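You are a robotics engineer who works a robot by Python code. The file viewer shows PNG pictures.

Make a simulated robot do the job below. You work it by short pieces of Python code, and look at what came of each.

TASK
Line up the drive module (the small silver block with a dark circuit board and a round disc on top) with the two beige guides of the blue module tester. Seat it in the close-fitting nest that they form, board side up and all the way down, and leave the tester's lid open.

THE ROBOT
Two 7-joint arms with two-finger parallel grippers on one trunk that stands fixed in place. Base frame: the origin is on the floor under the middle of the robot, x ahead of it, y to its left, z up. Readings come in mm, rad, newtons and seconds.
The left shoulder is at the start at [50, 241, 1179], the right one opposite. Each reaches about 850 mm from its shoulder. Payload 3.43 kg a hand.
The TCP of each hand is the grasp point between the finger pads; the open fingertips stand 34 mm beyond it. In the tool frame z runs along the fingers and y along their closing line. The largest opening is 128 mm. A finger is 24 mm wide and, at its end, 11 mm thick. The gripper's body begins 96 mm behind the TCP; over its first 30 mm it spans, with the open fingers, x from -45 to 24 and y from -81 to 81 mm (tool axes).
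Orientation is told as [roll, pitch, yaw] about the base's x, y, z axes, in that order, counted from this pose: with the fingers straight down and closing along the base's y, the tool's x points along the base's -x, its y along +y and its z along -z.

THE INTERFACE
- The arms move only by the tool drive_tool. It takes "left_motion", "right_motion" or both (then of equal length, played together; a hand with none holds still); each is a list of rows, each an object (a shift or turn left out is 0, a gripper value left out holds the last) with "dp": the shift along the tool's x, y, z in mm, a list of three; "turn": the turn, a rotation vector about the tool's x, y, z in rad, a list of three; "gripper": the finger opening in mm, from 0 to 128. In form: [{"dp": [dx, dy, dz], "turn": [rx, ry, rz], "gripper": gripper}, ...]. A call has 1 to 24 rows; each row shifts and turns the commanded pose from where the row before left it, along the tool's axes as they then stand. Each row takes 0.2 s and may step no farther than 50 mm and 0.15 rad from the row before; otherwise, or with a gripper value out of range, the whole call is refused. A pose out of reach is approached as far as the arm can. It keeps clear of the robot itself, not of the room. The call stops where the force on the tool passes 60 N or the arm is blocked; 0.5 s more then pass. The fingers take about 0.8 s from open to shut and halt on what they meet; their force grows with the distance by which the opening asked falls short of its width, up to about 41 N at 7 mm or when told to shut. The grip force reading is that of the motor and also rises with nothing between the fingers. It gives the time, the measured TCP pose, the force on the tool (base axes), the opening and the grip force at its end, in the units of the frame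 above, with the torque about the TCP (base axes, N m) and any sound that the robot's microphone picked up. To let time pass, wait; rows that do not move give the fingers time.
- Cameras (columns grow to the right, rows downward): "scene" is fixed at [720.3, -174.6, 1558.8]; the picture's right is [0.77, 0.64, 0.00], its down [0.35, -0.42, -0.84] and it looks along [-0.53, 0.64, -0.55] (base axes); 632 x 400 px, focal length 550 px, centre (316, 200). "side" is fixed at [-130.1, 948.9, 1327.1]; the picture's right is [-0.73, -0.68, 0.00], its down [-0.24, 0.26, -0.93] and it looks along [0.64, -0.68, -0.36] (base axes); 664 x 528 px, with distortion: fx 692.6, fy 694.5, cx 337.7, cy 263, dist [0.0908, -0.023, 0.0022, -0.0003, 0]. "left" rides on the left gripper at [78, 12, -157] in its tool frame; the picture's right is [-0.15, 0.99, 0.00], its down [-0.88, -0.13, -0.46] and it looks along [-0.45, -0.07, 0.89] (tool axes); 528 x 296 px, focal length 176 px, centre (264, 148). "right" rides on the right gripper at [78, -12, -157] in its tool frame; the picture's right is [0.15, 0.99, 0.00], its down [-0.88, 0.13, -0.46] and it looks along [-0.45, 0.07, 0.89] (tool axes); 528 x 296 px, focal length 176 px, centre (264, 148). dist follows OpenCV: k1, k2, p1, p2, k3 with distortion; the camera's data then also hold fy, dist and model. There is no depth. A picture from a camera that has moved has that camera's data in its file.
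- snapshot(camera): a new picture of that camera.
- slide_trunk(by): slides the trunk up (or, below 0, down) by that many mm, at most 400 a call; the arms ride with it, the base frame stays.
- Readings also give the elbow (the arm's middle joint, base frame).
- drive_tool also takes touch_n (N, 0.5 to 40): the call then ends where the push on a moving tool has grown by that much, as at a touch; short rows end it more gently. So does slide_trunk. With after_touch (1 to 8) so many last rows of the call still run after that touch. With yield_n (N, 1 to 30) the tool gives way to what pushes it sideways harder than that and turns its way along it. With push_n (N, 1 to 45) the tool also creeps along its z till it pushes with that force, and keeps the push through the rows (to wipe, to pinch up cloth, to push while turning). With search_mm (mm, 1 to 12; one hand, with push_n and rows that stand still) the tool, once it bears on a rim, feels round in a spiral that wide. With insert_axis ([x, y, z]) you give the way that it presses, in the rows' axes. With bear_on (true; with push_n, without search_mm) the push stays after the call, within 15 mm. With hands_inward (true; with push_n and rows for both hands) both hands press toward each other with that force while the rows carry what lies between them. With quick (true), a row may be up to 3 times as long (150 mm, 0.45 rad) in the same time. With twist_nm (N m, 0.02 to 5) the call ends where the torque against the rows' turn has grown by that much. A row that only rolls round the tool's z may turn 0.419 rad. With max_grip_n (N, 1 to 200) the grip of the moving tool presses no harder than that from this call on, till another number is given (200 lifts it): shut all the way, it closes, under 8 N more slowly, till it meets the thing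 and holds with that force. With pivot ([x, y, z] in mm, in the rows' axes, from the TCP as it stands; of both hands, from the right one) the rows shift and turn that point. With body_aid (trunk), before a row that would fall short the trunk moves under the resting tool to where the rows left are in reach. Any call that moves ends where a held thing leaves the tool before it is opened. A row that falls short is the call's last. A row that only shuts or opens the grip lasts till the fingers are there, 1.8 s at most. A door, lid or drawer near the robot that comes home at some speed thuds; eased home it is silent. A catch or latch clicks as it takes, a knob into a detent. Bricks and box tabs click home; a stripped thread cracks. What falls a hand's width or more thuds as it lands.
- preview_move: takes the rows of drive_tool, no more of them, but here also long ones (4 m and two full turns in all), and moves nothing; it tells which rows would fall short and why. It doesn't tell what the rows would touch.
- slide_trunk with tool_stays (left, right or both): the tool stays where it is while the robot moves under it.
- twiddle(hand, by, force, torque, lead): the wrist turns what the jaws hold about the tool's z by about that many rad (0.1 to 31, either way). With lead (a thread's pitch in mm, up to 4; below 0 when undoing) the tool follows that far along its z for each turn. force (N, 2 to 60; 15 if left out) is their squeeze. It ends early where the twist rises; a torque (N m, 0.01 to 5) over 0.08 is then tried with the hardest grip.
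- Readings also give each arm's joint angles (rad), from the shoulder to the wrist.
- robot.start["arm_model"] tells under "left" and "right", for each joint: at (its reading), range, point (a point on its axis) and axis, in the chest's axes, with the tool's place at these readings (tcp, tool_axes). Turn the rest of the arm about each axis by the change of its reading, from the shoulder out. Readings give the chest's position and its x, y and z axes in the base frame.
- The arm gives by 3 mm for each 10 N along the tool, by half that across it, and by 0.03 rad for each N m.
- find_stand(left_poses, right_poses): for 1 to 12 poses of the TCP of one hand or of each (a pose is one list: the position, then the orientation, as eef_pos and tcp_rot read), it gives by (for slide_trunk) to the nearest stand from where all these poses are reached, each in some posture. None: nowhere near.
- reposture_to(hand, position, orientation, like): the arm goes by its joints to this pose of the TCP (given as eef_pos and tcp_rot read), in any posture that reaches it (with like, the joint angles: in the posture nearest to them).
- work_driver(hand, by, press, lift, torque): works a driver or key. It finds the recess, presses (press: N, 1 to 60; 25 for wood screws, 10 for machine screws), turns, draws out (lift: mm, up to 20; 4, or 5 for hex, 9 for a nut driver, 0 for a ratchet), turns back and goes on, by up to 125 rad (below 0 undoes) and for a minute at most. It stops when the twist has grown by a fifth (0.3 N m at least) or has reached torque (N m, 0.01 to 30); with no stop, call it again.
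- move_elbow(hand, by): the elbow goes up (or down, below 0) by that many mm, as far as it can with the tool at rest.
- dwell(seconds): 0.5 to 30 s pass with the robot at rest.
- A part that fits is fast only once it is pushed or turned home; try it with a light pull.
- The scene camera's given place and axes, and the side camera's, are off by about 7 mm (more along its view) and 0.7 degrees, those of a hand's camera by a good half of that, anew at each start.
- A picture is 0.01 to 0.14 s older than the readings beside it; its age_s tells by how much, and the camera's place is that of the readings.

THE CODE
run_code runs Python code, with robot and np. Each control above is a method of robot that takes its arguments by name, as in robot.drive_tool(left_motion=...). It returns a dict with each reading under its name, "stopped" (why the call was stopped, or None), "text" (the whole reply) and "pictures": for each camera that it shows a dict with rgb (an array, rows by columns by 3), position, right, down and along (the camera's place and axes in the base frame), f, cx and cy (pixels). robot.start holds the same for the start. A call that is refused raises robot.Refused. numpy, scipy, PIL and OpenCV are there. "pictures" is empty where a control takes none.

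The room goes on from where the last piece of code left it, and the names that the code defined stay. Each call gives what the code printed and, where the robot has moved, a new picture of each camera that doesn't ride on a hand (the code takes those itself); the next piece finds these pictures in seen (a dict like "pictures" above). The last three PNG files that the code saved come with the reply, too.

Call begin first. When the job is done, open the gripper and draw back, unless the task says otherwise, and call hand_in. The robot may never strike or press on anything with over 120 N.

Request:
begin()

```text
The code runs in /workdir/runs/start0.
time: 0.0
left_eef_pos: [387.7, 487.4, 1214.0]
left_tcp_rot: [0.0, 0.001, 0.002]
left_wrist_force: [-0.3, 0.2, -0.9]
left_wrist_torque: [-0.01, 0.03, 0.0]
left_grip_width: 128.1
left_gripper_force: 0.1
left_joint angles: [-0.148, 2.227, 0.333, 1.372, 2.194, -1.805, 0.04]
left_elbow: [98.7, 483.2, 1367.6]
right_eef_pos: [302.4, 37.9, 1224.0]
right_tcp_rot: [0.0, 0.001, -0.001]
right_wrist_force: [0.7, 0.3, 0.6]
right_wrist_torque: [0.02, 0.01, -0.01]
right_grip_width: 127.9
right_gripper_force: 0.0
right_joint angles: [2.082, 0.049, -1.182, 1.525, -1.035, 1.955, -1.456]
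right_elbow: [317.6, -239.6, 1336.5]
trunk travel left (down, up): [-350.0, 51.0]
chest position: [-1.2, 0.2, 1178.5]
chest axes: [[1.0, 0.0, 0.0], [0.0, 1.0, 0.0], [0.0, 0.0, 1.0]]
at 0 s; pictures: scene, side
```

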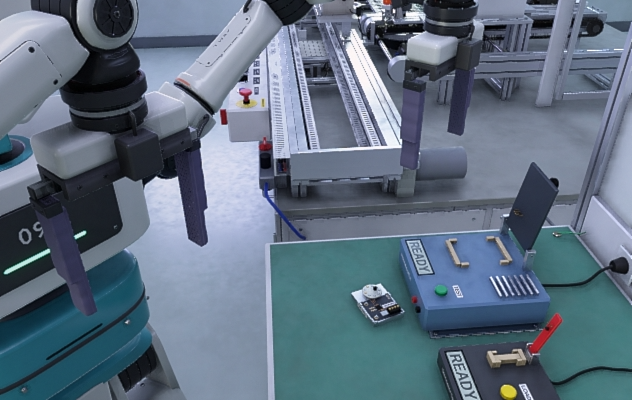

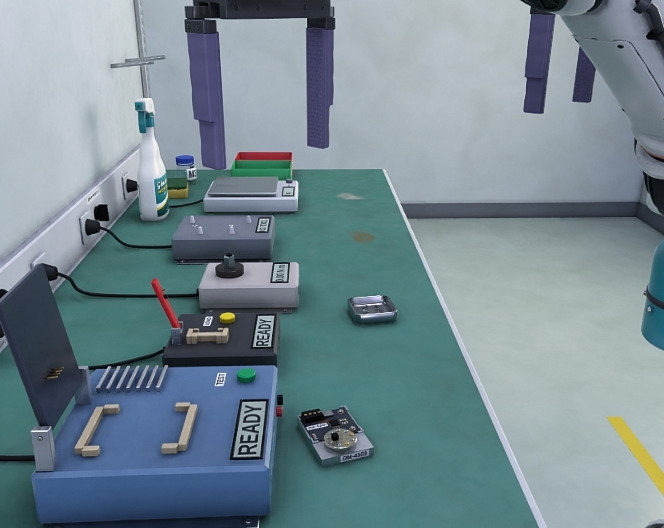

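```python
from PIL import Image
import cv2
print(robot.start.keys())
print(robot.start['arm_model'])
def sv(name, rgb, s=2, box=None):
    im=Image.fromarray(np.asarray(rgb).astype(np.uint8))
    if box: im=im.crop(box)
    im=im.resize((int(im.width*s),int(im.height*s)),Image.BICUBIC); im.save(name)
r=robot.snapshot(camera='left')
print(r.keys()); 
p=r['pictures']['left']; print({k:v for k,v in p.items() if k!='rgb'})
sv('l.png',p['rgb'],2.5)
P=robot.start['pictures']
for k in P: print(k,{kk:v for kk,v in P[k].items() if kk!='rgb'})
sv('sc.png',P['scene']['rgb'],4,(330,150,600,400))
sv('sd.png',P['side']['rgb'],3,(0,250,420,528))
```

```text
dict_keys(['stopped', 'text', 'time', 'left_eef_pos', 'left_tcp_rot', 'left_wrist_force', 'left_wrist_torque', 'left_grip_width', 'left_gripper_force', 'left_joint angles', 'left_elbow', 'right_eef_pos', 'right_tcp_rot', 'right_wrist_force', 'right_wrist_torque', 'right_grip_width', 'right_gripper_force', 'right_joint angles', 'right_elbow', 'trunk travel left (down, up)', 'chest position', 'chest axes', 'pictures', 'arm_model'])
{'left': {'at': [-0.14923, 2.22617, 0.33301, 1.37183, 2.19423, -1.80484, 0.04067], 'range': [[-1.15192, 2.96706], [-0.40143, 2.56563], [-2.56563, 2.56563], [0.03491, 2.51327], [-2.86234, 2.86234], [-2.00713, 2.00713], [-3.00197, 3.00197]], 'point': [[50.0, 176.7, 0.0], [50.0, 241.1, 0.0], [58.4, 314.9, 56.1], [97.6, 482.9, 189.2], [188.8, 495.6, 222.9], [387.0, 487.7, 270.3], [387.1, 487.7, 215.3]], 'axis': [[0.0, -1.0, 0.0], [0.9889, 0.0, -0.1487], [-0.0906, -0.7928, -0.6027], [0.2119, 0.576, -0.7895], [-0.9718, 0.0386, -0.2327], [-0.0396, -0.9992, -0.0001], [-0.0008, -0.0001, 1.0]], 'slides': [False, False, False, False, False, False, False], 'tcp': [387.2, 487.7, 34.3], 'tool_axes': [[-1.0, -0.0011, -0.0008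], [-0.0011, 1.0, 0.0001], [0.0008, 0.0001, -1.0]]}, 'right': {'at': [2.08253, 0.04974, -1.18159, 1.52577, -1.03568, 1.95512, -1.45613], 'range': [[-1.15192, 2.96706], [-0.40143, 2.56563], [-2.56563, 2.56563], [0.03491, 2.51327], [-2.86234, 2.86234], [-2.00713, 2.00713], [-3.00197, 3.00197]], 'point': [[50.0, -176.8, 0.0], [50.0, -241.2, 0.0], [131.0, -245.8, 45.5], [317.0, -238.1, 158.7], [324.3, -151.5, 204.2], [302.6, 36.4, 280.7], [302.6, 36.4, 225.7]], 'axis': [[0.0, -1.0, 0.0], [0.4898, 0.0, -0.8719], [0.8708, -0.0497, 0.4892], [-0.4696, -0.379, 0.7974], [-0.1064, 0.9209, 0.375], [-0.9934, -0.1147, 0.0], [0.0, 0.0, -1.0]], 'slides': [False, False, False, False, False, False, False], 'tcp': [302.6, 36.4, 44.7], 'tool_axes': [[-1.0, -0.0003, 0.0], [-0.0003, 1.0, 0.0], [0.0, 0.0, -1.0]]}}
dict_keys(['stopped', 'text', 'taken', 'pictures'])
{'position': array([ 310.1,  499.5, 1369.6]), 'right': array([ 1.455e-01,  9.894e-01, -2.000e-04]), 'down': array([ 0.8799, -0.1293,  0.4571]), 'along': array([ 0.4522, -0.0666, -0.8894]), 'f': 175.5, 'cx': 264.0, 'cy': 148.0, 'age_s': 0.087}
scene {'position': array([ 720.3, -174.6, 1558.8]), 'right': array([0.7713, 0.6365, 0.    ]), 'down': array([ 0.3494, -0.4234, -0.8358]), 'along': array([-0.532 ,  0.6447, -0.549 ]), 'f': 549.5, 'cx': 316.0, 'cy': 200.0, 'age_s': 0.081}
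right {'position': array([ 225. ,   24.7, 1380.5]), 'right': array([-1.452e-01,  9.894e-01, -1.000e-04]), 'down': array([0.8809, 0.1292, 0.4553]), 'along': array([ 0.4505,  0.066 , -0.8903]), 'f': 175.5, 'cx': 264.0, 'cy': 148.0, 'age_s': 0.067}
left {'position': array([ 310.1,  499.5, 1369.6]), 'right': array([ 1.455e-01,  9.894e-01, -2.000e-04]), 'down': array([ 0.8799, -0.1293,  0.4571]), 'along': array([ 0.4522, -0.0666, -0.8894]), 'f': 175.5, 'cx': 264.0, 'cy': 148.0, 'age_s': 0.087}
side {'position': array([-130.1,  948.9, 1327.1]), 'right': array([-0.7313, -0.6821,  0.    ]), 'down': array([-0.2436,  0.2611, -0.9341]), 'along': array([ 0.6371, -0.683 , -0.3571]), 'f': 692.6, 'cx': 337.7, 'cy': 263.0, 'fy': 694.5, 'dist': array([ 0.0908, -0.023 ,  0.0022, -0.0003,  0.    ]), 'model': 'radial', 'age_s': 0.098}
at 0 s; pictures: l.png, sc.png, sd.png
```

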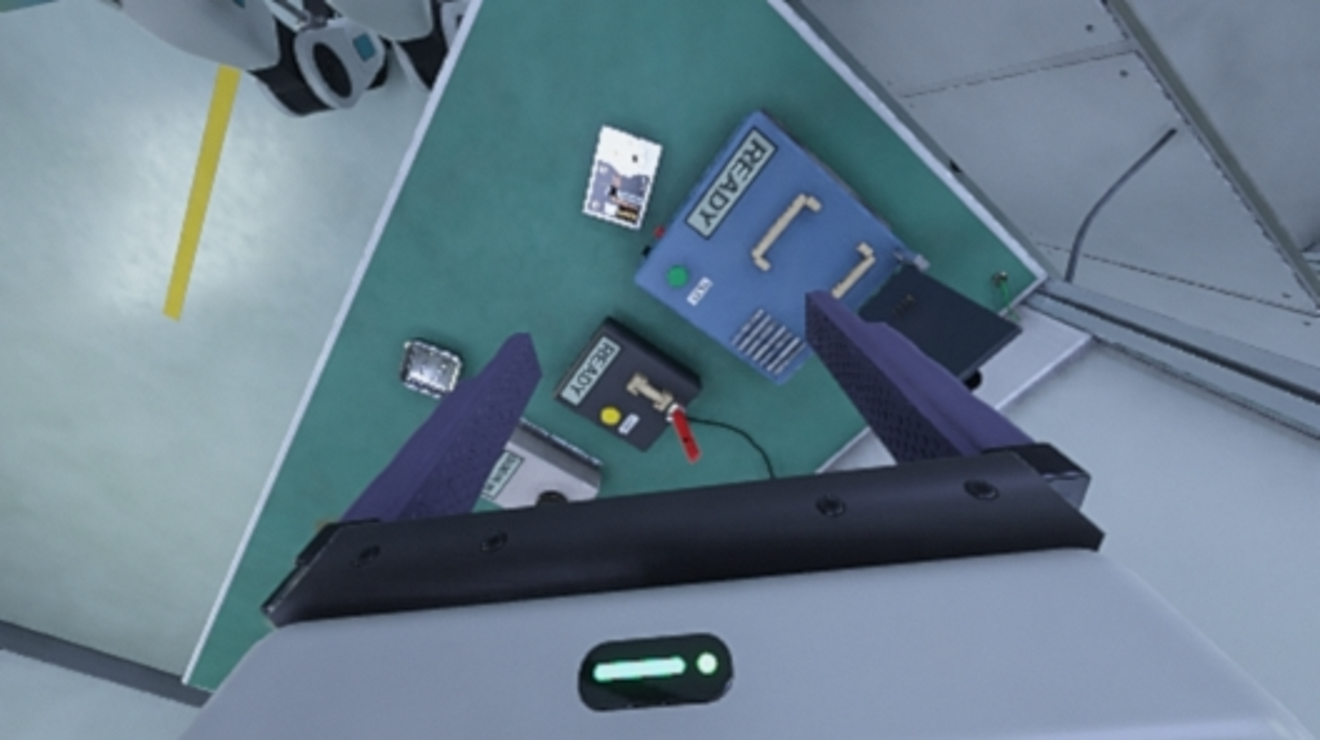

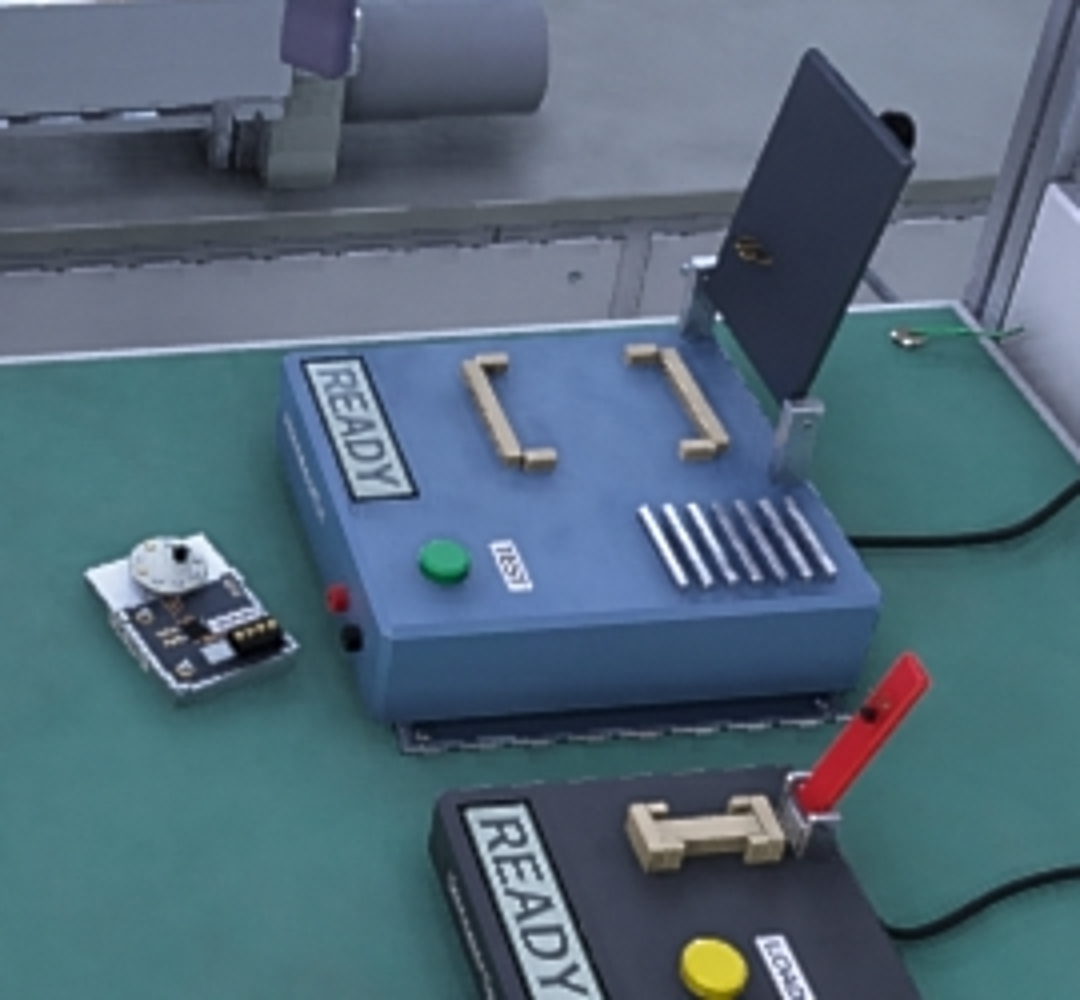

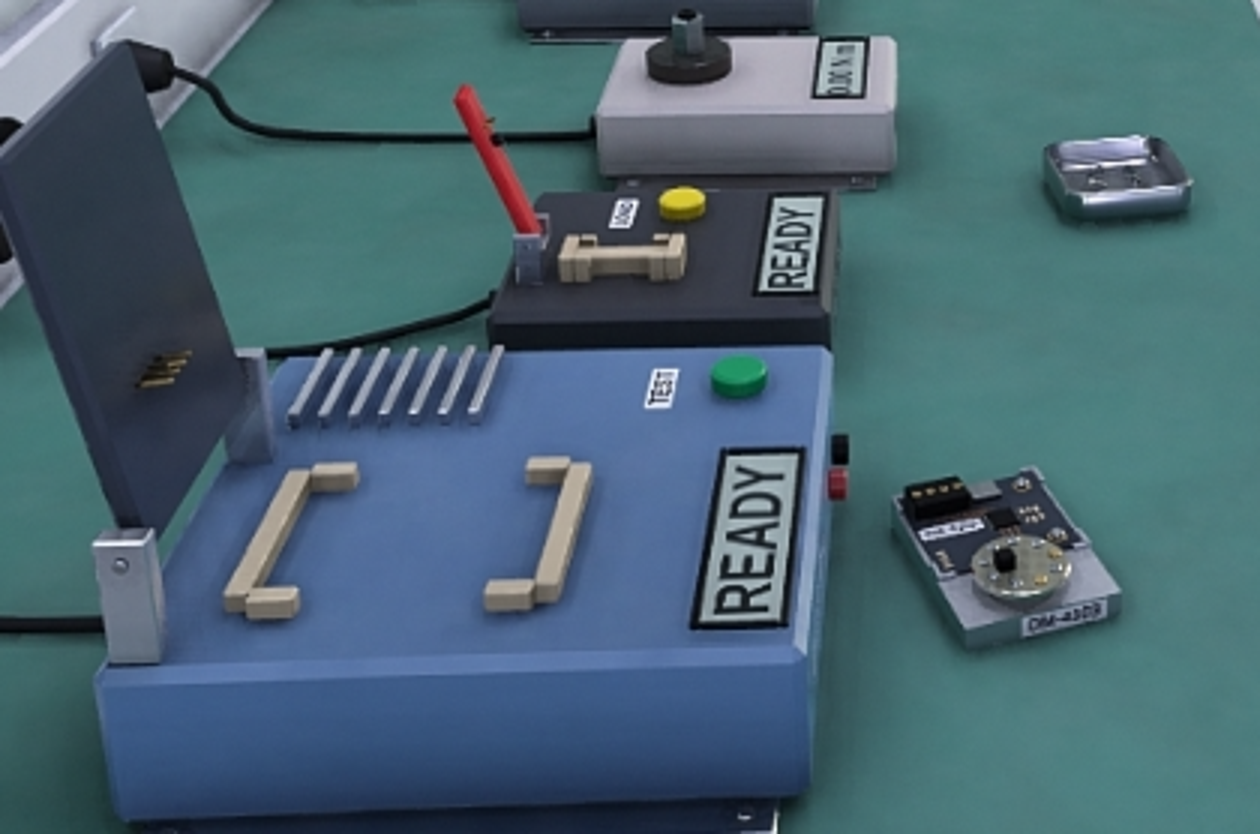

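```python
from scipy.spatial.transform import Rotation as Rot
def ray(c,u,v):
    if 'dist' in c:
        K=np.array([[c['f'],0,c['cx']],[0,c['fy'],c['cy']],[0,0,1]])
        x,y=cv2.undistortPoints(np.array([[[u,v]]],float),K,np.array(c['dist']))[0,0]
    else:
        x=(u-c['cx'])/c['f']; y=(v-c['cy'])/c['f']
    d=np.array(c['along'])+x*np.array(c['right'])+y*np.array(c['down'])
    return np.array(c['position'],float), d/np.linalg.norm(d)
def proj(c,P):
    q=np.asarray(P,float)-c['position']
    x=q@c['right']/(q@c['along']); y=q@c['down']/(q@c['along'])
    if 'dist' in c:
        k1,k2,p1,p2,k3=c['dist']; r2=x*x+y*y; g=1+k1*r2+k2*r2*r2
        x,y=x*g+2*p1*x*y+p2*(r2+2*x*x), y*g+p1*(r2+2*y*y)+2*p2*x*y
        return np.array([c['cx']+c['f']*x,c['cy']+c['fy']*y])
    return np.array([c['cx']+c['f']*x,c['cy']+c['f']*y])
def tri(obs):
    A=np.zeros((3,3));b=np.zeros(3);rs=[]
    for c,u,v in obs:
        o,d=ray(c,u,v); M=np.eye(3)-np.outer(d,d);A+=M;b+=M@o;rs.append((o,M))
    X=np.linalg.solve(A,b)
    return X.round(1),[round(float(np.linalg.norm(M@(X-o))),1) for o,M in rs]
def onz(c,u,v,z):
    o,d=ray(c,u,v); return o+d*(z-o[2])/d[2]
L0=p;S0=P['scene'];D0=P['side']
def T3(s,d,l):
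    o=[]
    if s:o.append((S0,330+s[0]/4,150+s[1]/4))
    if d:o.append((D0,d[0]/3,250+d[1]/3))
    if l:o.append((L0,l[0]/2.5,l[1]/2.5))
    return tri(o)
print('button',T3((444,556),(739,371),(678,276)))
print('yellow',T3((714,962),(682,200),(610,415)))
print('disc knob',T3((180,550),(1003,553),(635,158)))
print('READY c1',T3((302,360),(788,627),(755,127)))
print('READY c2',T3((358,500),(804,449),(688,225)))
print('READY c3',T3((417,496),(722,450),(707,240)))
print('mod corner',T3((85,572),(1120,590),(604,126)))
print('mod corner',T3((203,535),(965,625),(662,146)))
print('mod corner',T3((180,690),(1035,470),(584,211)))
print('mod corner',T3((297,648),(893,497),(639,229)))
print('guide near end',T3((468,366),(548,585),(803,197)))
print('guide near end',T3((512,455),(582,465),(756,254)))
print('guide far end',T3((670,352),(233,595),(870,252)))
print('guide far end',T3((720,440),(298,472),None))
print('lid top',T3((812,50),(0,160),None),T3((912,160),(128,42),None))
```

```text
button (array([436. , 500.7, 915.9]), [3.1, 1.4, 2.0])
yellow (array([607.5, 392.4, 896.6]), [2.5, 0.3, 2.2])
disc knob (array([320.9, 473.1, 872.9]), [3.9, 1.6, 2.5])
READY c1 (array([310.4, 587.8, 908.8]), [4.5, 3.2, 1.8])
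READY c2 (array([385.6, 515.5, 909.5]), [3.3, 4.1, 1.3])
READY c3 (array([404.9, 534.8, 909.5]), [2.9, 1.2, 1.9])
mod corner (array([287.4, 446. , 859.1]), [4.0, 2.0, 2.2])
mod corner (array([314.6, 501.3, 859.5]), [4.9, 2.6, 2.9])
mod corner (array([364.2, 409.2, 860.8]), [5.0, 2.4, 2.7])
mod corner (array([390.9, 463.9, 861.5]), [3.3, 2.5, 1.2])
guide near end (array([377.9, 630.1, 913.7]), [3.5, 1.7, 2.7])
guide near end (array([426. , 581.9, 915.2]), [3.3, 1.8, 2.8])
guide far end (array([445.8, 700.8, 913.5]), [5.9, 2.3, 7.1])
guide far end (array([497.5, 650.4, 916.2]), [0.9, 0.9])
lid top (array([ 472.4,  737.1, 1073.6]), [0.3, 0.3]) (array([ 539.7,  668.6, 1074.5]), [1.7, 1.7])
at 0 s; pictures: none, as the robot has not moved
```

```python
R0=np.diag([-1.,1,-1])
def Rof(rpy): return Rot.from_euler('xyz',rpy).as_matrix()@R0
state={'last':robot.start}
def pose():
    r=state['last']; return np.array(r['left_eef_pos'],float),Rof(r['left_tcp_rot'])
def show(r):
    print('t',r['time'],'stop',r['stopped'],'pos',np.round(r['left_eef_pos'],1),'rot',np.round(r['left_tcp_rot'],3),'F',r['left_wrist_force'],'T',r['left_wrist_torque'],'w',r['left_grip_width'],'g',r['left_gripper_force'])
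def rows_to(pos,rpy,step=30,astep=0.1,grip=None,frm=None):
    p0,Ra=frm if frm is not None else pose(); Rb=Rof(rpy); pos=np.array(pos,float)
    rv=Rot.from_matrix(Ra.T@Rb).as_rotvec()
    n=int(max(1,np.ceil(np.linalg.norm(pos-p0)/step),np.ceil(np.linalg.norm(rv)/astep)))
    rows=[];R=Ra
    for i in range(n):
        row={'dp':(R.T@(pos-p0)/n).tolist(),'turn':(rv/n).tolist()}
        if grip is not None: row['gripper']=grip
        rows.append(row); R=R@Rot.from_rotvec(rv/n).as_matrix()
    return rows
def drive(rows,**k):
    r=robot.drive_tool(left_motion=rows,**k); state['last']=r; show(r); return r
def goto(pos,rpy,step=30,astep=0.1,grip=None,**k):
    if np.isscalar(rpy): rpy=[0,0,np.radians(rpy)]
    return drive(rows_to(pos,rpy,step,astep,grip),**k)
views=[]
def snap(name=None,s=2.5,box=None):
    r=robot.snapshot(camera='left'); c=r['pictures']['left']
    c=dict(c); c['tcp']=pose(); views.append(c)
    if name: sv(name,c['rgb'],s,box)
    print('view',len(views)-1)
    return c
L0=dict(L0);L0['tcp']=pose();views.append(L0)
print(robot.preview_move(left_motion=rows_to([335,455,1030],[0,0,np.radians(-26)]))['text'])
r=goto([335,455,1030],-26)
print(r['text'])
c=snap('l.png')
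```

```text
every row is in reach
t 2.0 stop None pos [ 334.3  454.9 1028.8] rot [ 0.    -0.007 -0.452] F [0.6, 0.4, 0.4] T [-0.02, 0.02, -0.01] w 128.1 g 0.1
time: 2.0
left_eef_pos: [334.3, 454.9, 1028.8]
left_tcp_rot: [0.0, -0.007, -0.452]
left_wrist_force: [0.6, 0.4, 0.4]
left_wrist_torque: [-0.02, 0.02, -0.01]
left_grip_width: 128.1
left_gripper_force: 0.1
left_joint angles: [0.374, 1.763, -0.204, 1.988, 1.805, -1.651, -0.08]
left_elbow: [49.0, 546.4, 1236.9]
right_eef_pos: [302.4, 37.8, 1224.1]
right_tcp_rot: [0.0, 0.001, -0.001]
right_wrist_force: [-0.3, -1.5, 0.4]
right_wrist_torque: [-0.02, -0.06, -0.01]
right_grip_width: 127.9
right_gripper_force: 0.1
right_joint angles: [2.086, 0.049, -1.18, 1.52, -1.033, 1.958, -1.457]
right_elbow: [314.6, -236.4, 1336.5]
left joints allow a turn about the tool's z of: [2.793, -3.491]
trunk travel left (down, up): [-350.0, 51.0]
chest position: [-0.1, -0.9, 1176.8]
chest axes: [[1.0, -0.0001, 0.0001], [0.0001, 1.0, 0.0], [-0.0001, 0.0, 1.0]]
view 1
at 2 s; pictures: scene, side, l.png
```

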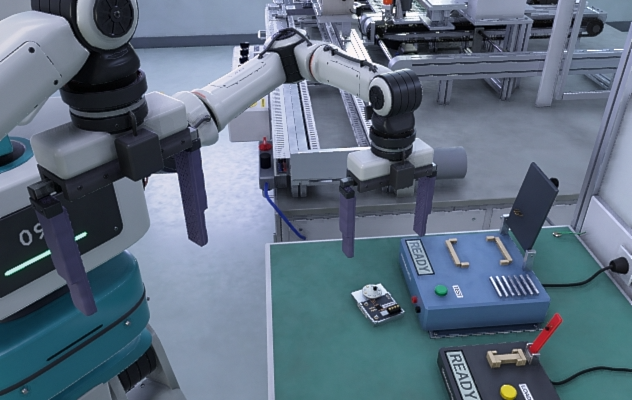

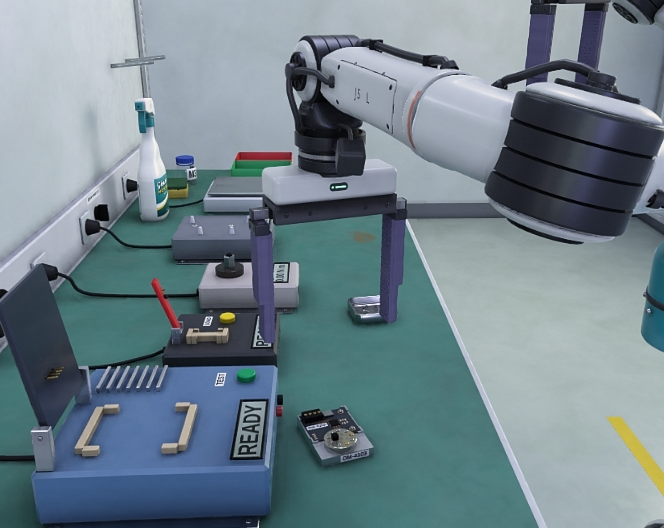

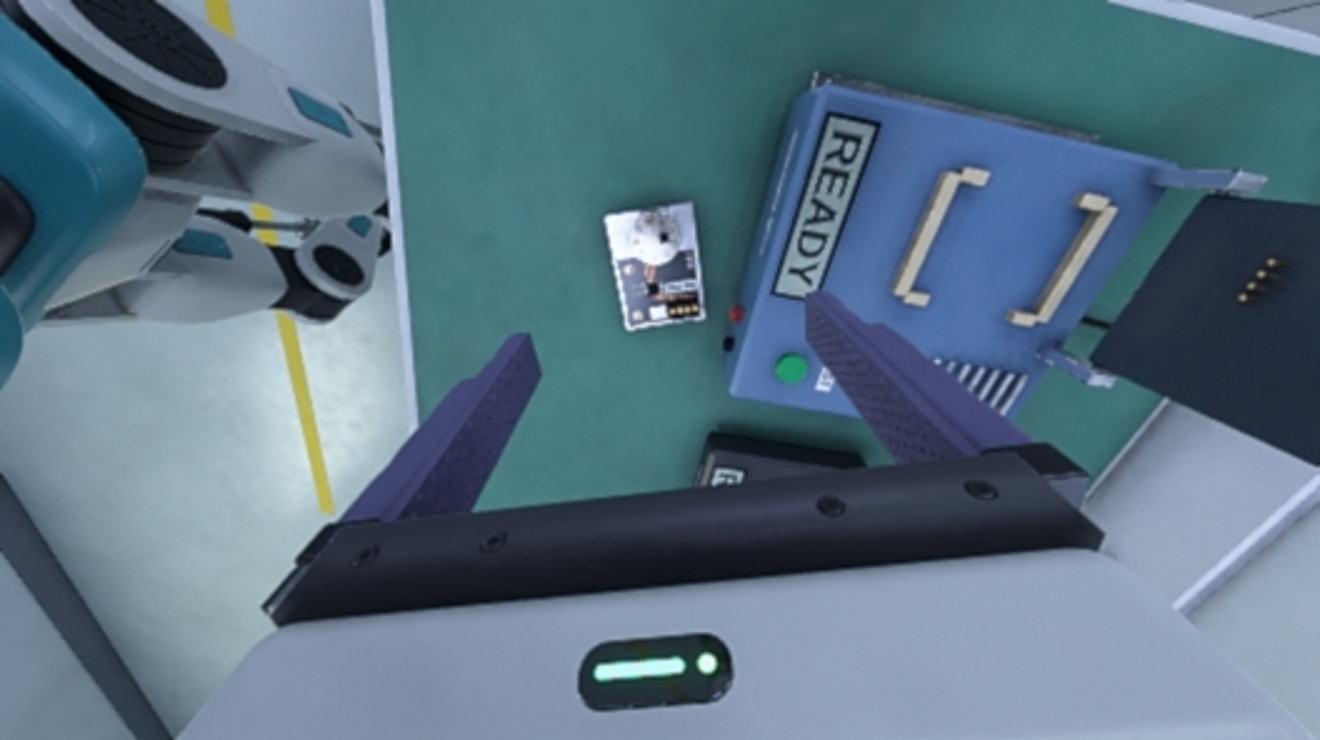

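```python
r=goto([425,629,1030],45)
c=snap('a.png')
r=goto([432,636,975],45)
c=snap('b.png')
```

```text
t 5.1 stop None pos [ 425.   630.  1029.4] rot [0.001 0.002 0.782] F [-0.2, -0.2, 0.1] T [0.0, 0.01, -0.01] w 128.1 g 0.0
view 2
t 6.0 stop None pos [432.4 636.9 977.2] rot [0.004 0.003 0.787] F [0.1, 0.6, -0.8] T [0.04, 0.0, -0.02] w 128.1 g 0.0
view 3
at 6 s; pictures: scene, side, a.png, b.png
```

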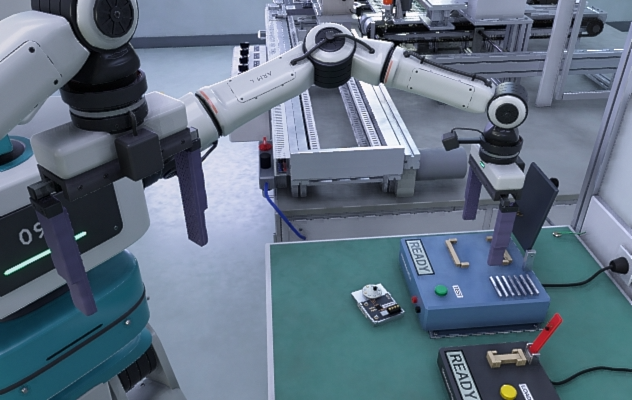

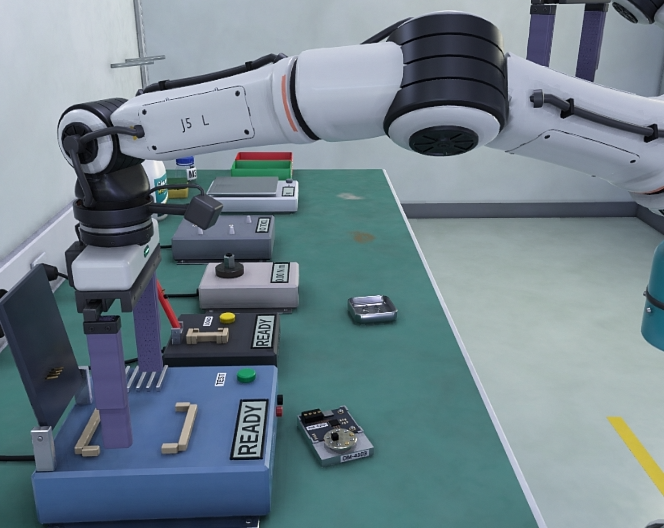

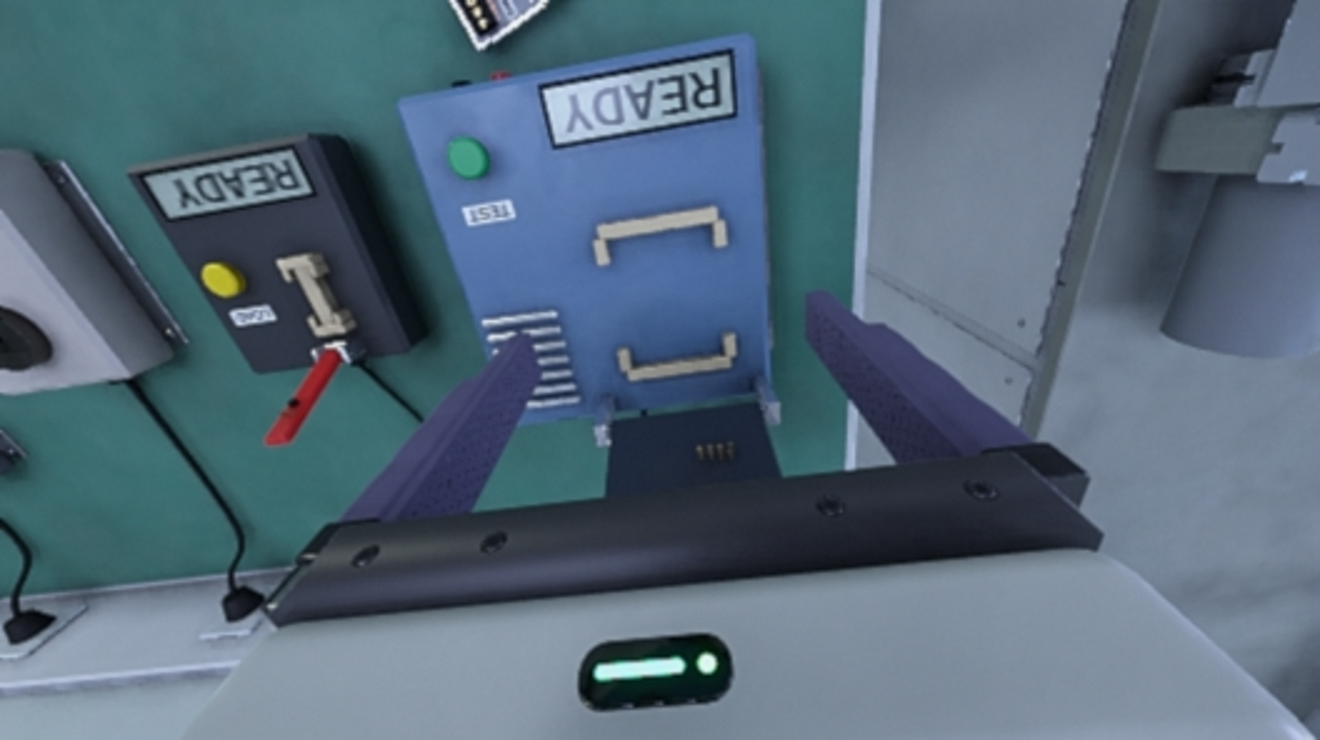

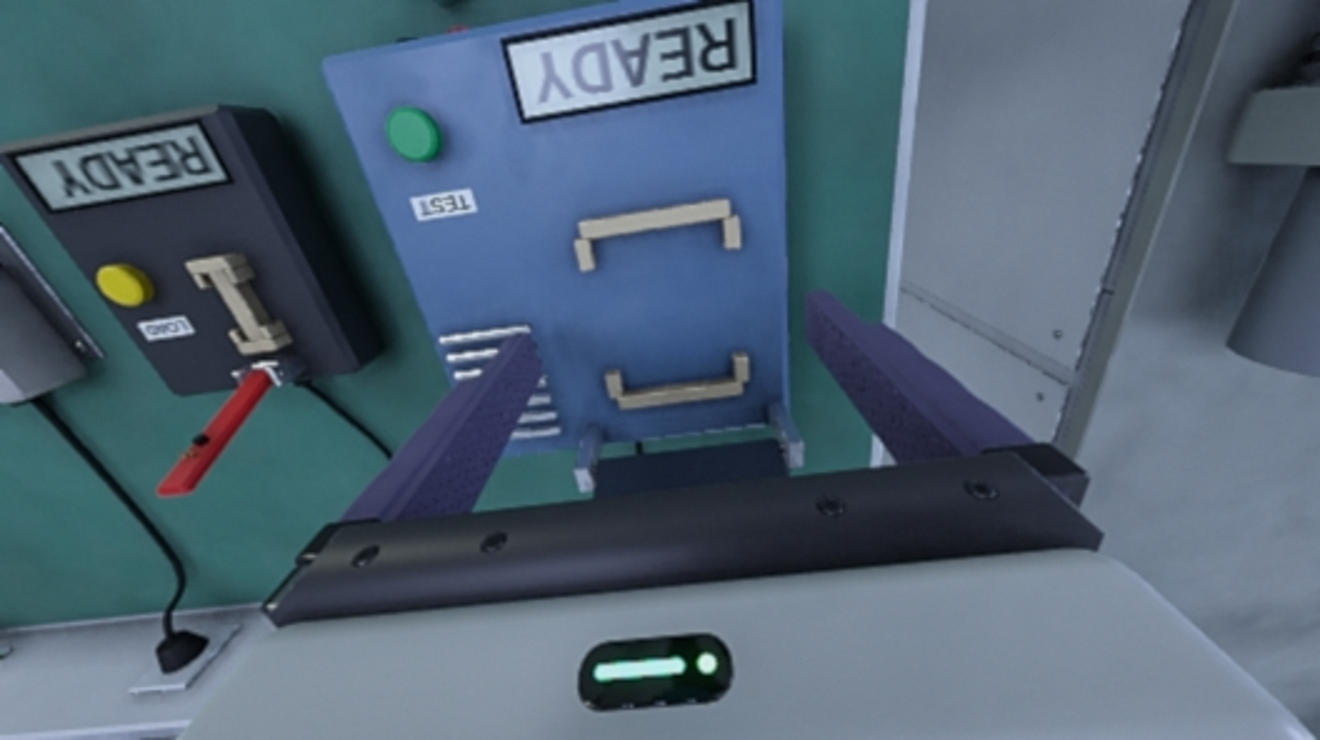

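```python
r=goto([400,604,985],45); c=snap()
r=goto([380,585,1000],85); c=snap('a.png',2)
r=goto([380,585,1000],120); c=snap()
r=goto([380,585,1000],10); c=snap('b.png',2)
r=goto([385,570,1000],-35); c=snap('c.png',2)
```

```text
t 6.8 stop None pos [400.6 603.1 983.9] rot [ 0.004 -0.001  0.79 ] F [-0.1, 0.1, -0.2] T [0.0, -0.02, 0.0] w 128.1 g 0.1
view 4
t 8.5 stop None pos [379.9 583.7 999.1] rot [-0.004 -0.003  1.478] F [0.1, 0.6, 0.1] T [-0.02, -0.04, -0.03] w 128.1 g 0.0
view 5
t 10.3 stop None pos [ 378.9  585.  1000.4] rot [-2.000e-03  3.000e-03  2.095e+00] F [-0.1, -0.2, 0.2] T [0.04, 0.0, 0.01] w 128.1 g 0.2
view 6
t 14.7 stop None pos [ 380.7  585.2 1000.7] rot [0.003 0.002 0.173] F [0.7, 0.3, -0.1] T [-0.04, 0.05, 0.02] w 128.1 g 0.0
view 7
t 16.6 stop None pos [ 385.4  570.3 1000.1] rot [ 0.001  0.002 -0.611] F [-0.5, 0.8, -0.1] T [0.0, 0.03, 0.01] w 128.1 g 0.1
view 8
at 17 s; pictures: scene, side, a.png, b.png, c.png
```

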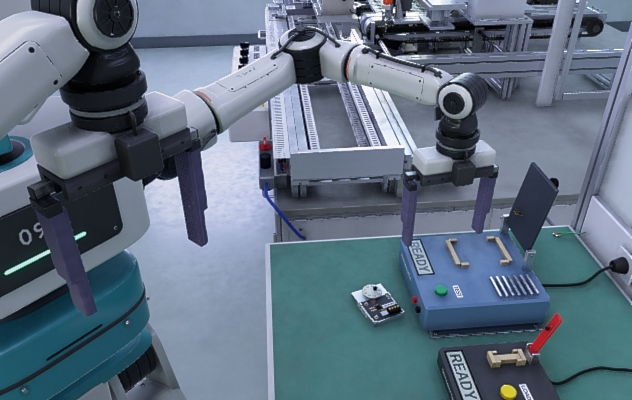

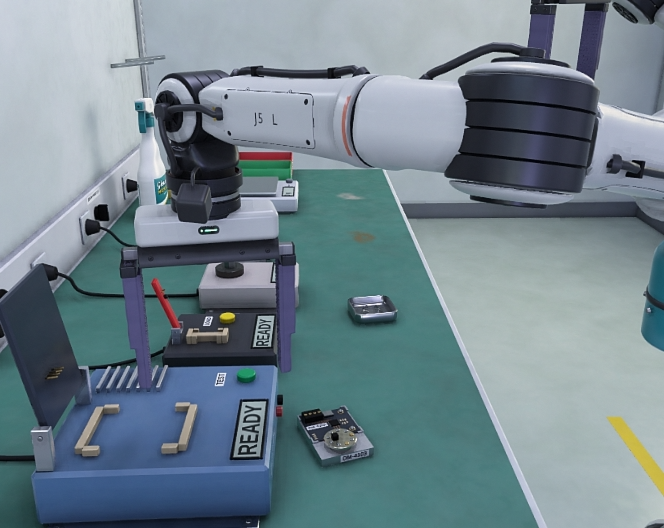

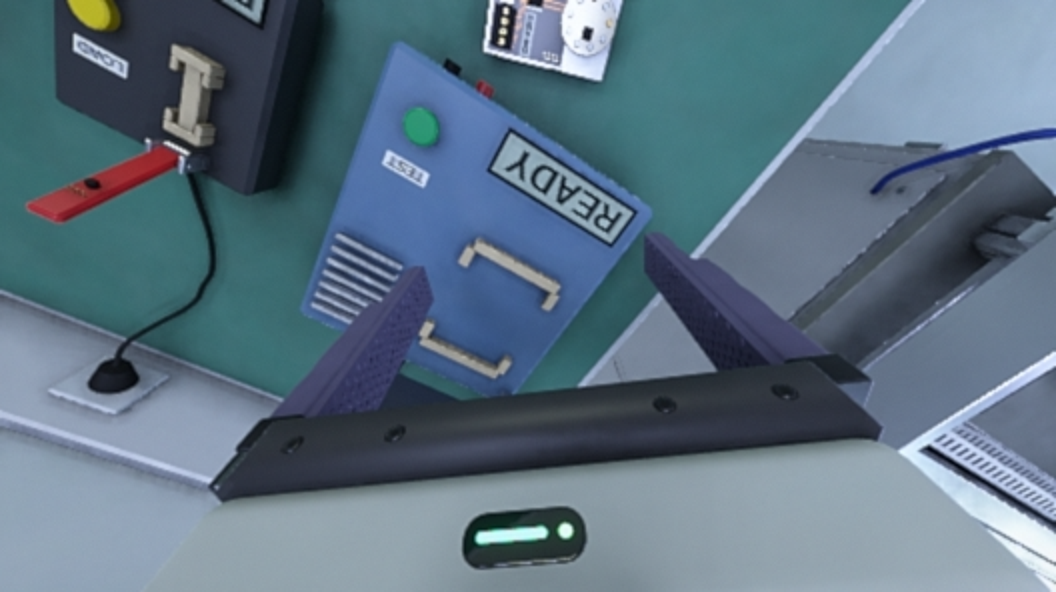

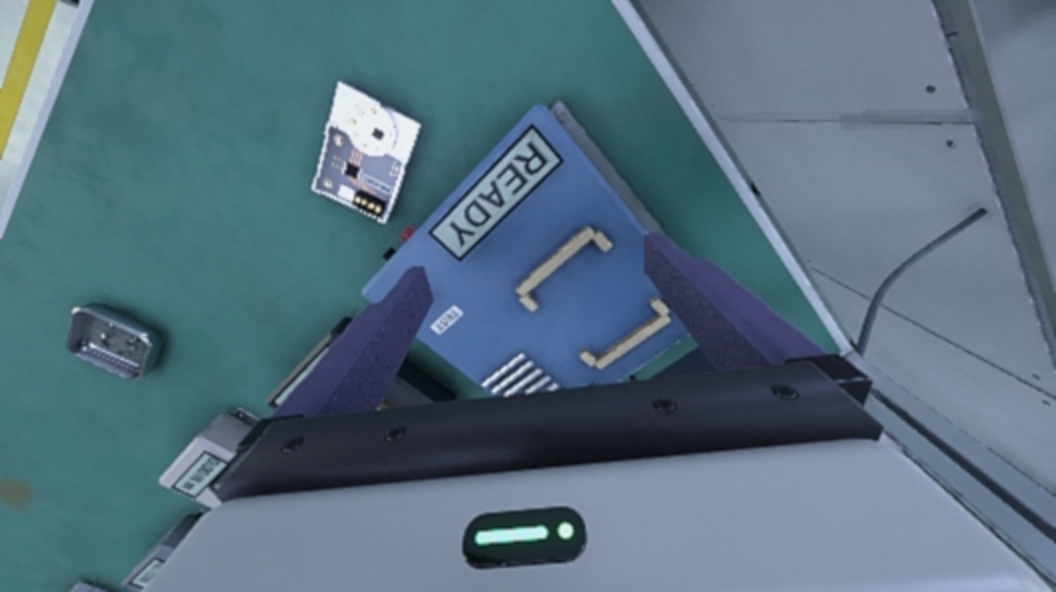

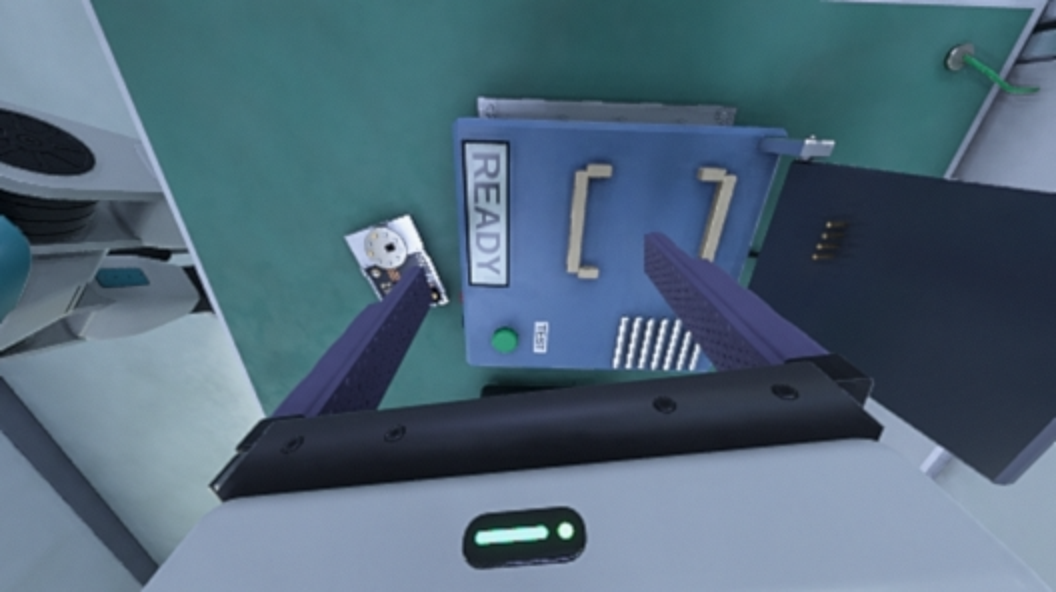

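```python
r=goto([335,445,975],-70); c=snap('a.png',2)
r=goto([335,445,975],30); c=snap('b.png',2)
r=goto([338,450,965],-26); c=snap('c.png',2)
import pickle
pickle.dump(views,open('views.pkl','wb'))
```

```text
t 18.4 stop None pos [333.4 446.2 975.2] rot [-0.002 -0.004 -1.217] F [-1.1, 0.1, 0.3] T [0.0, 0.05, 0.02] w 128.1 g 0.0
view 9
t 22.4 stop None pos [335.9 443.3 975.5] rot [ 0.005 -0.006  0.523] F [-0.5, -1.3, -0.7] T [-0.02, 0.01, -0.01] w 128.1 g 0.1
view 10
t 24.8 stop None pos [340.  452.3 963.9] rot [-0.004 -0.003 -0.46 ] F [0.7, 0.0, 0.3] T [0.0, 0.03, -0.01] w 128.1 g 0.0
view 11
at 25 s; pictures: scene, side, a.png, b.png, c.png
```

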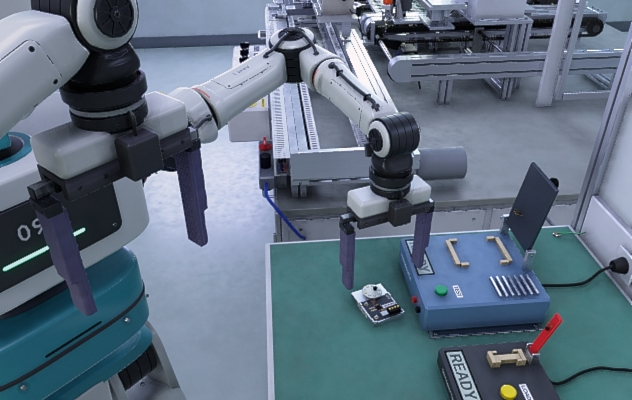

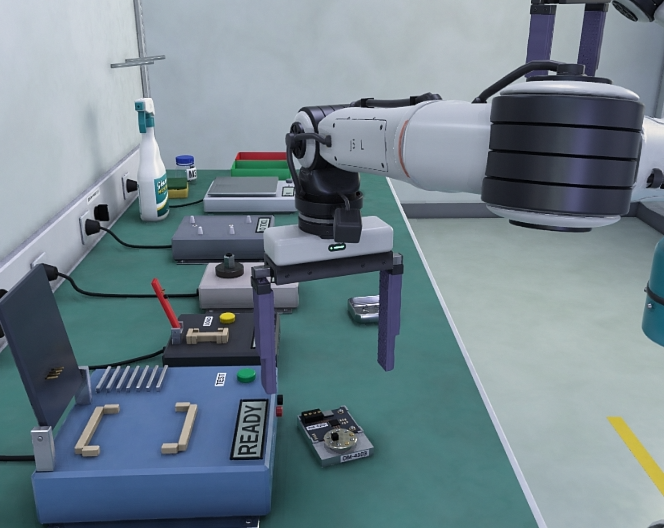

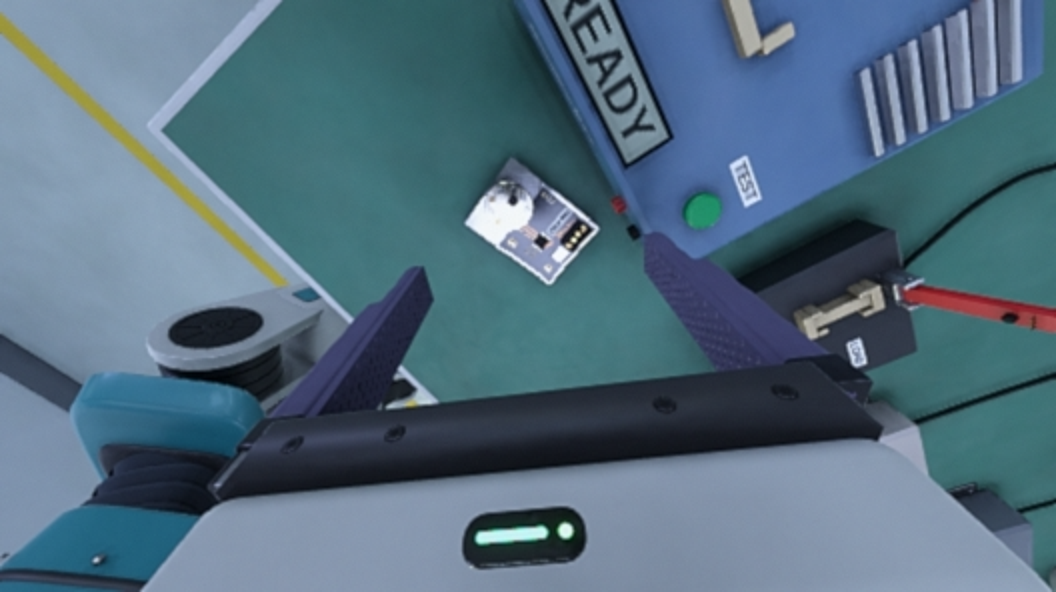

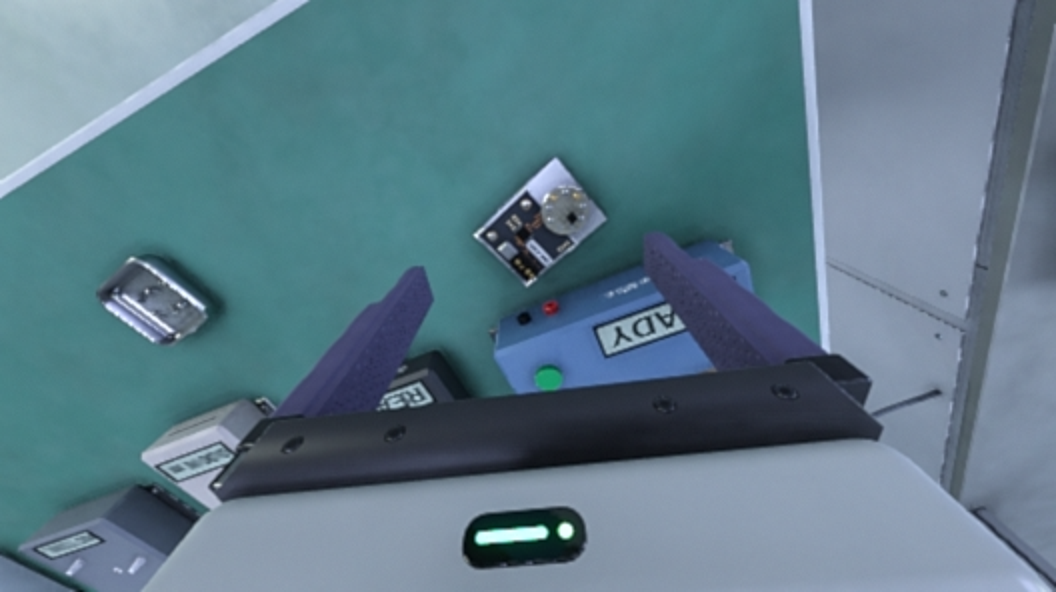

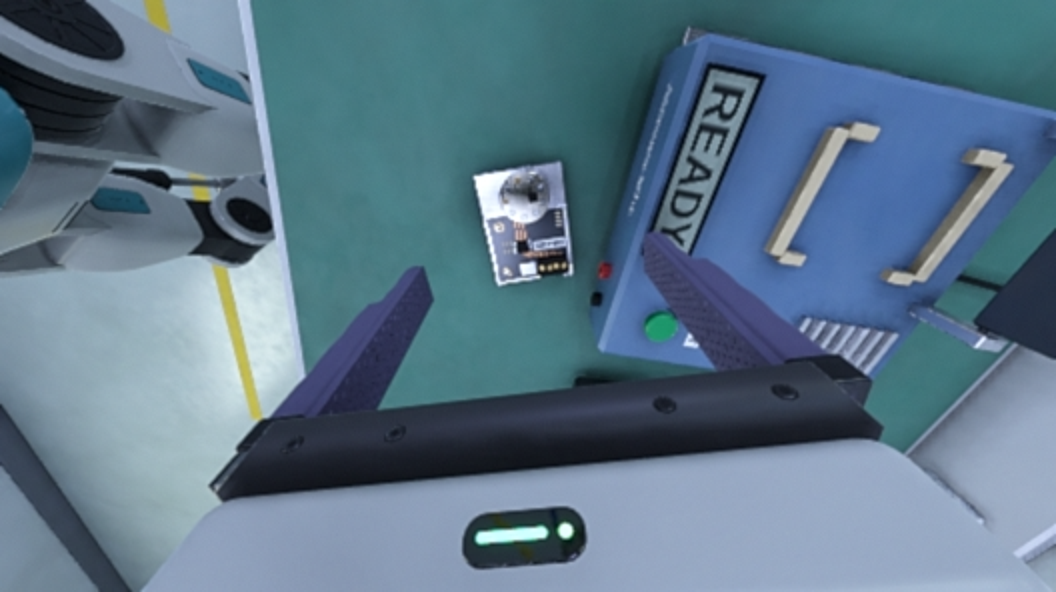

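```python
from scipy.optimize import least_squares
def corr(c,x):
    Rc=np.array([c['right'],c['down'],c['along']]).T
    U,_,Vt=np.linalg.svd(Rc);Rc=U@Vt
    R2=Rc@Rot.from_rotvec(x[3:6]).as_matrix()
    d=dict(c); d['position']=np.array(c['position'])+Rc@x[:3]; d['right'],d['down'],d['along']=R2.T
    if len(x)>6: d['f']=c['f']*(1+x[6])
    return d
def projN(c,Pn):
    q=Pn-c['position']; z=q@c['along']
    x=q@c['right']/z; y=q@c['down']/z
    fy=c['f']
    if 'dist' in c:
        k1,k2,p1,p2,k3=c['dist']; r2=x*x+y*y; g=1+k1*r2+k2*r2*r2
        x,y=x*g+2*p1*x*y+p2*(r2+2*x*x), y*g+p1*(r2+2*y*y)+2*p2*x*y; fy=c['fy']
    return np.stack([c['cx']+c['f']*x,c['cy']+fy*y],-1)
PO=0.5  # pixel centre offset
def grid(cen,ang,hw,hh,res,z):
    a=np.radians(ang); eu=np.array([np.cos(a),np.sin(a),0]); ev=np.array([-np.sin(a),np.cos(a),0])
    us=np.arange(-hw,hw+1e-6,res); vs=np.arange(hh,-hh-1e-6,-res)
    return np.array([cen[0],cen[1],z])+us[None,:,None]*eu+vs[:,None,None]*ev
def ortho(c,G,interp=cv2.INTER_CUBIC):
    uv=(projN(c,G)-PO).astype(np.float32)
    return cv2.remap(np.asarray(c['rgb']).astype(np.uint8),uv[...,0],uv[...,1],interp)
G=grid((420,580),45,130,110,0.7,909)
ims=[ortho(v,G) for v in views]
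Image.fromarray(np.vstack([np.hstack(ims[i*4:i*4+4]) for i in range(3)])).save('a.png')
for v in views:
    pp,R=v['tcp']; print(np.round(R.T@(v['position']-pp),1),np.round(R.T@v['along'],4),np.round(R.T@v['right'],4))
```

```text
[  77.7   12.3 -155.5] [-0.453  -0.0675  0.8889] [-1.475e-01  9.891e-01  1.000e-04]
[  77.3   12.5 -158.2] [-0.4492 -0.0664  0.891 ] [-1.465e-01  9.892e-01 -2.000e-04]
[  77.8   11.3 -157.3] [-0.4487 -0.0649  0.8913] [-0.1472  0.9891 -0.0021]
[  78.4   11.8 -155.8] [-0.4519 -0.0664  0.8896] [-1.459e-01  9.894e-01 -3.000e-04]
[  77.    11.9 -157.3] [-0.4519 -0.0677  0.8894] [-1.488e-01  9.889e-01 -3.000e-04]
[  75.5   12.4 -158. ] [-0.4489 -0.0679  0.8909] [-1.493e-01  9.887e-01  1.000e-04]
[  77.    10.  -156.6] [-0.4529 -0.0672  0.8891] [-1.459e-01  9.893e-01  6.000e-04]
[  77.    12.5 -157.9] [-0.4511 -0.067   0.89  ] [-1.478e-01  9.890e-01 -6.000e-04]
[  78.6   10.3 -156. ] [-0.4526 -0.0675  0.8891] [-0.1475  0.9891 -0.    ]
[  76.7   11.5 -155.3] [-0.4509 -0.0658  0.8901] [-1.453e-01  9.893e-01 -5.000e-04]
[  76.3   11.2 -157.6] [-0.4499 -0.0678  0.8906] [-0.1466  0.9891  0.0012]
[  77.6   10.7 -156.5] [-0.4534 -0.0669  0.8888] [-0.1436  0.9896  0.0012]
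at 25 s; pictures: a.png
```

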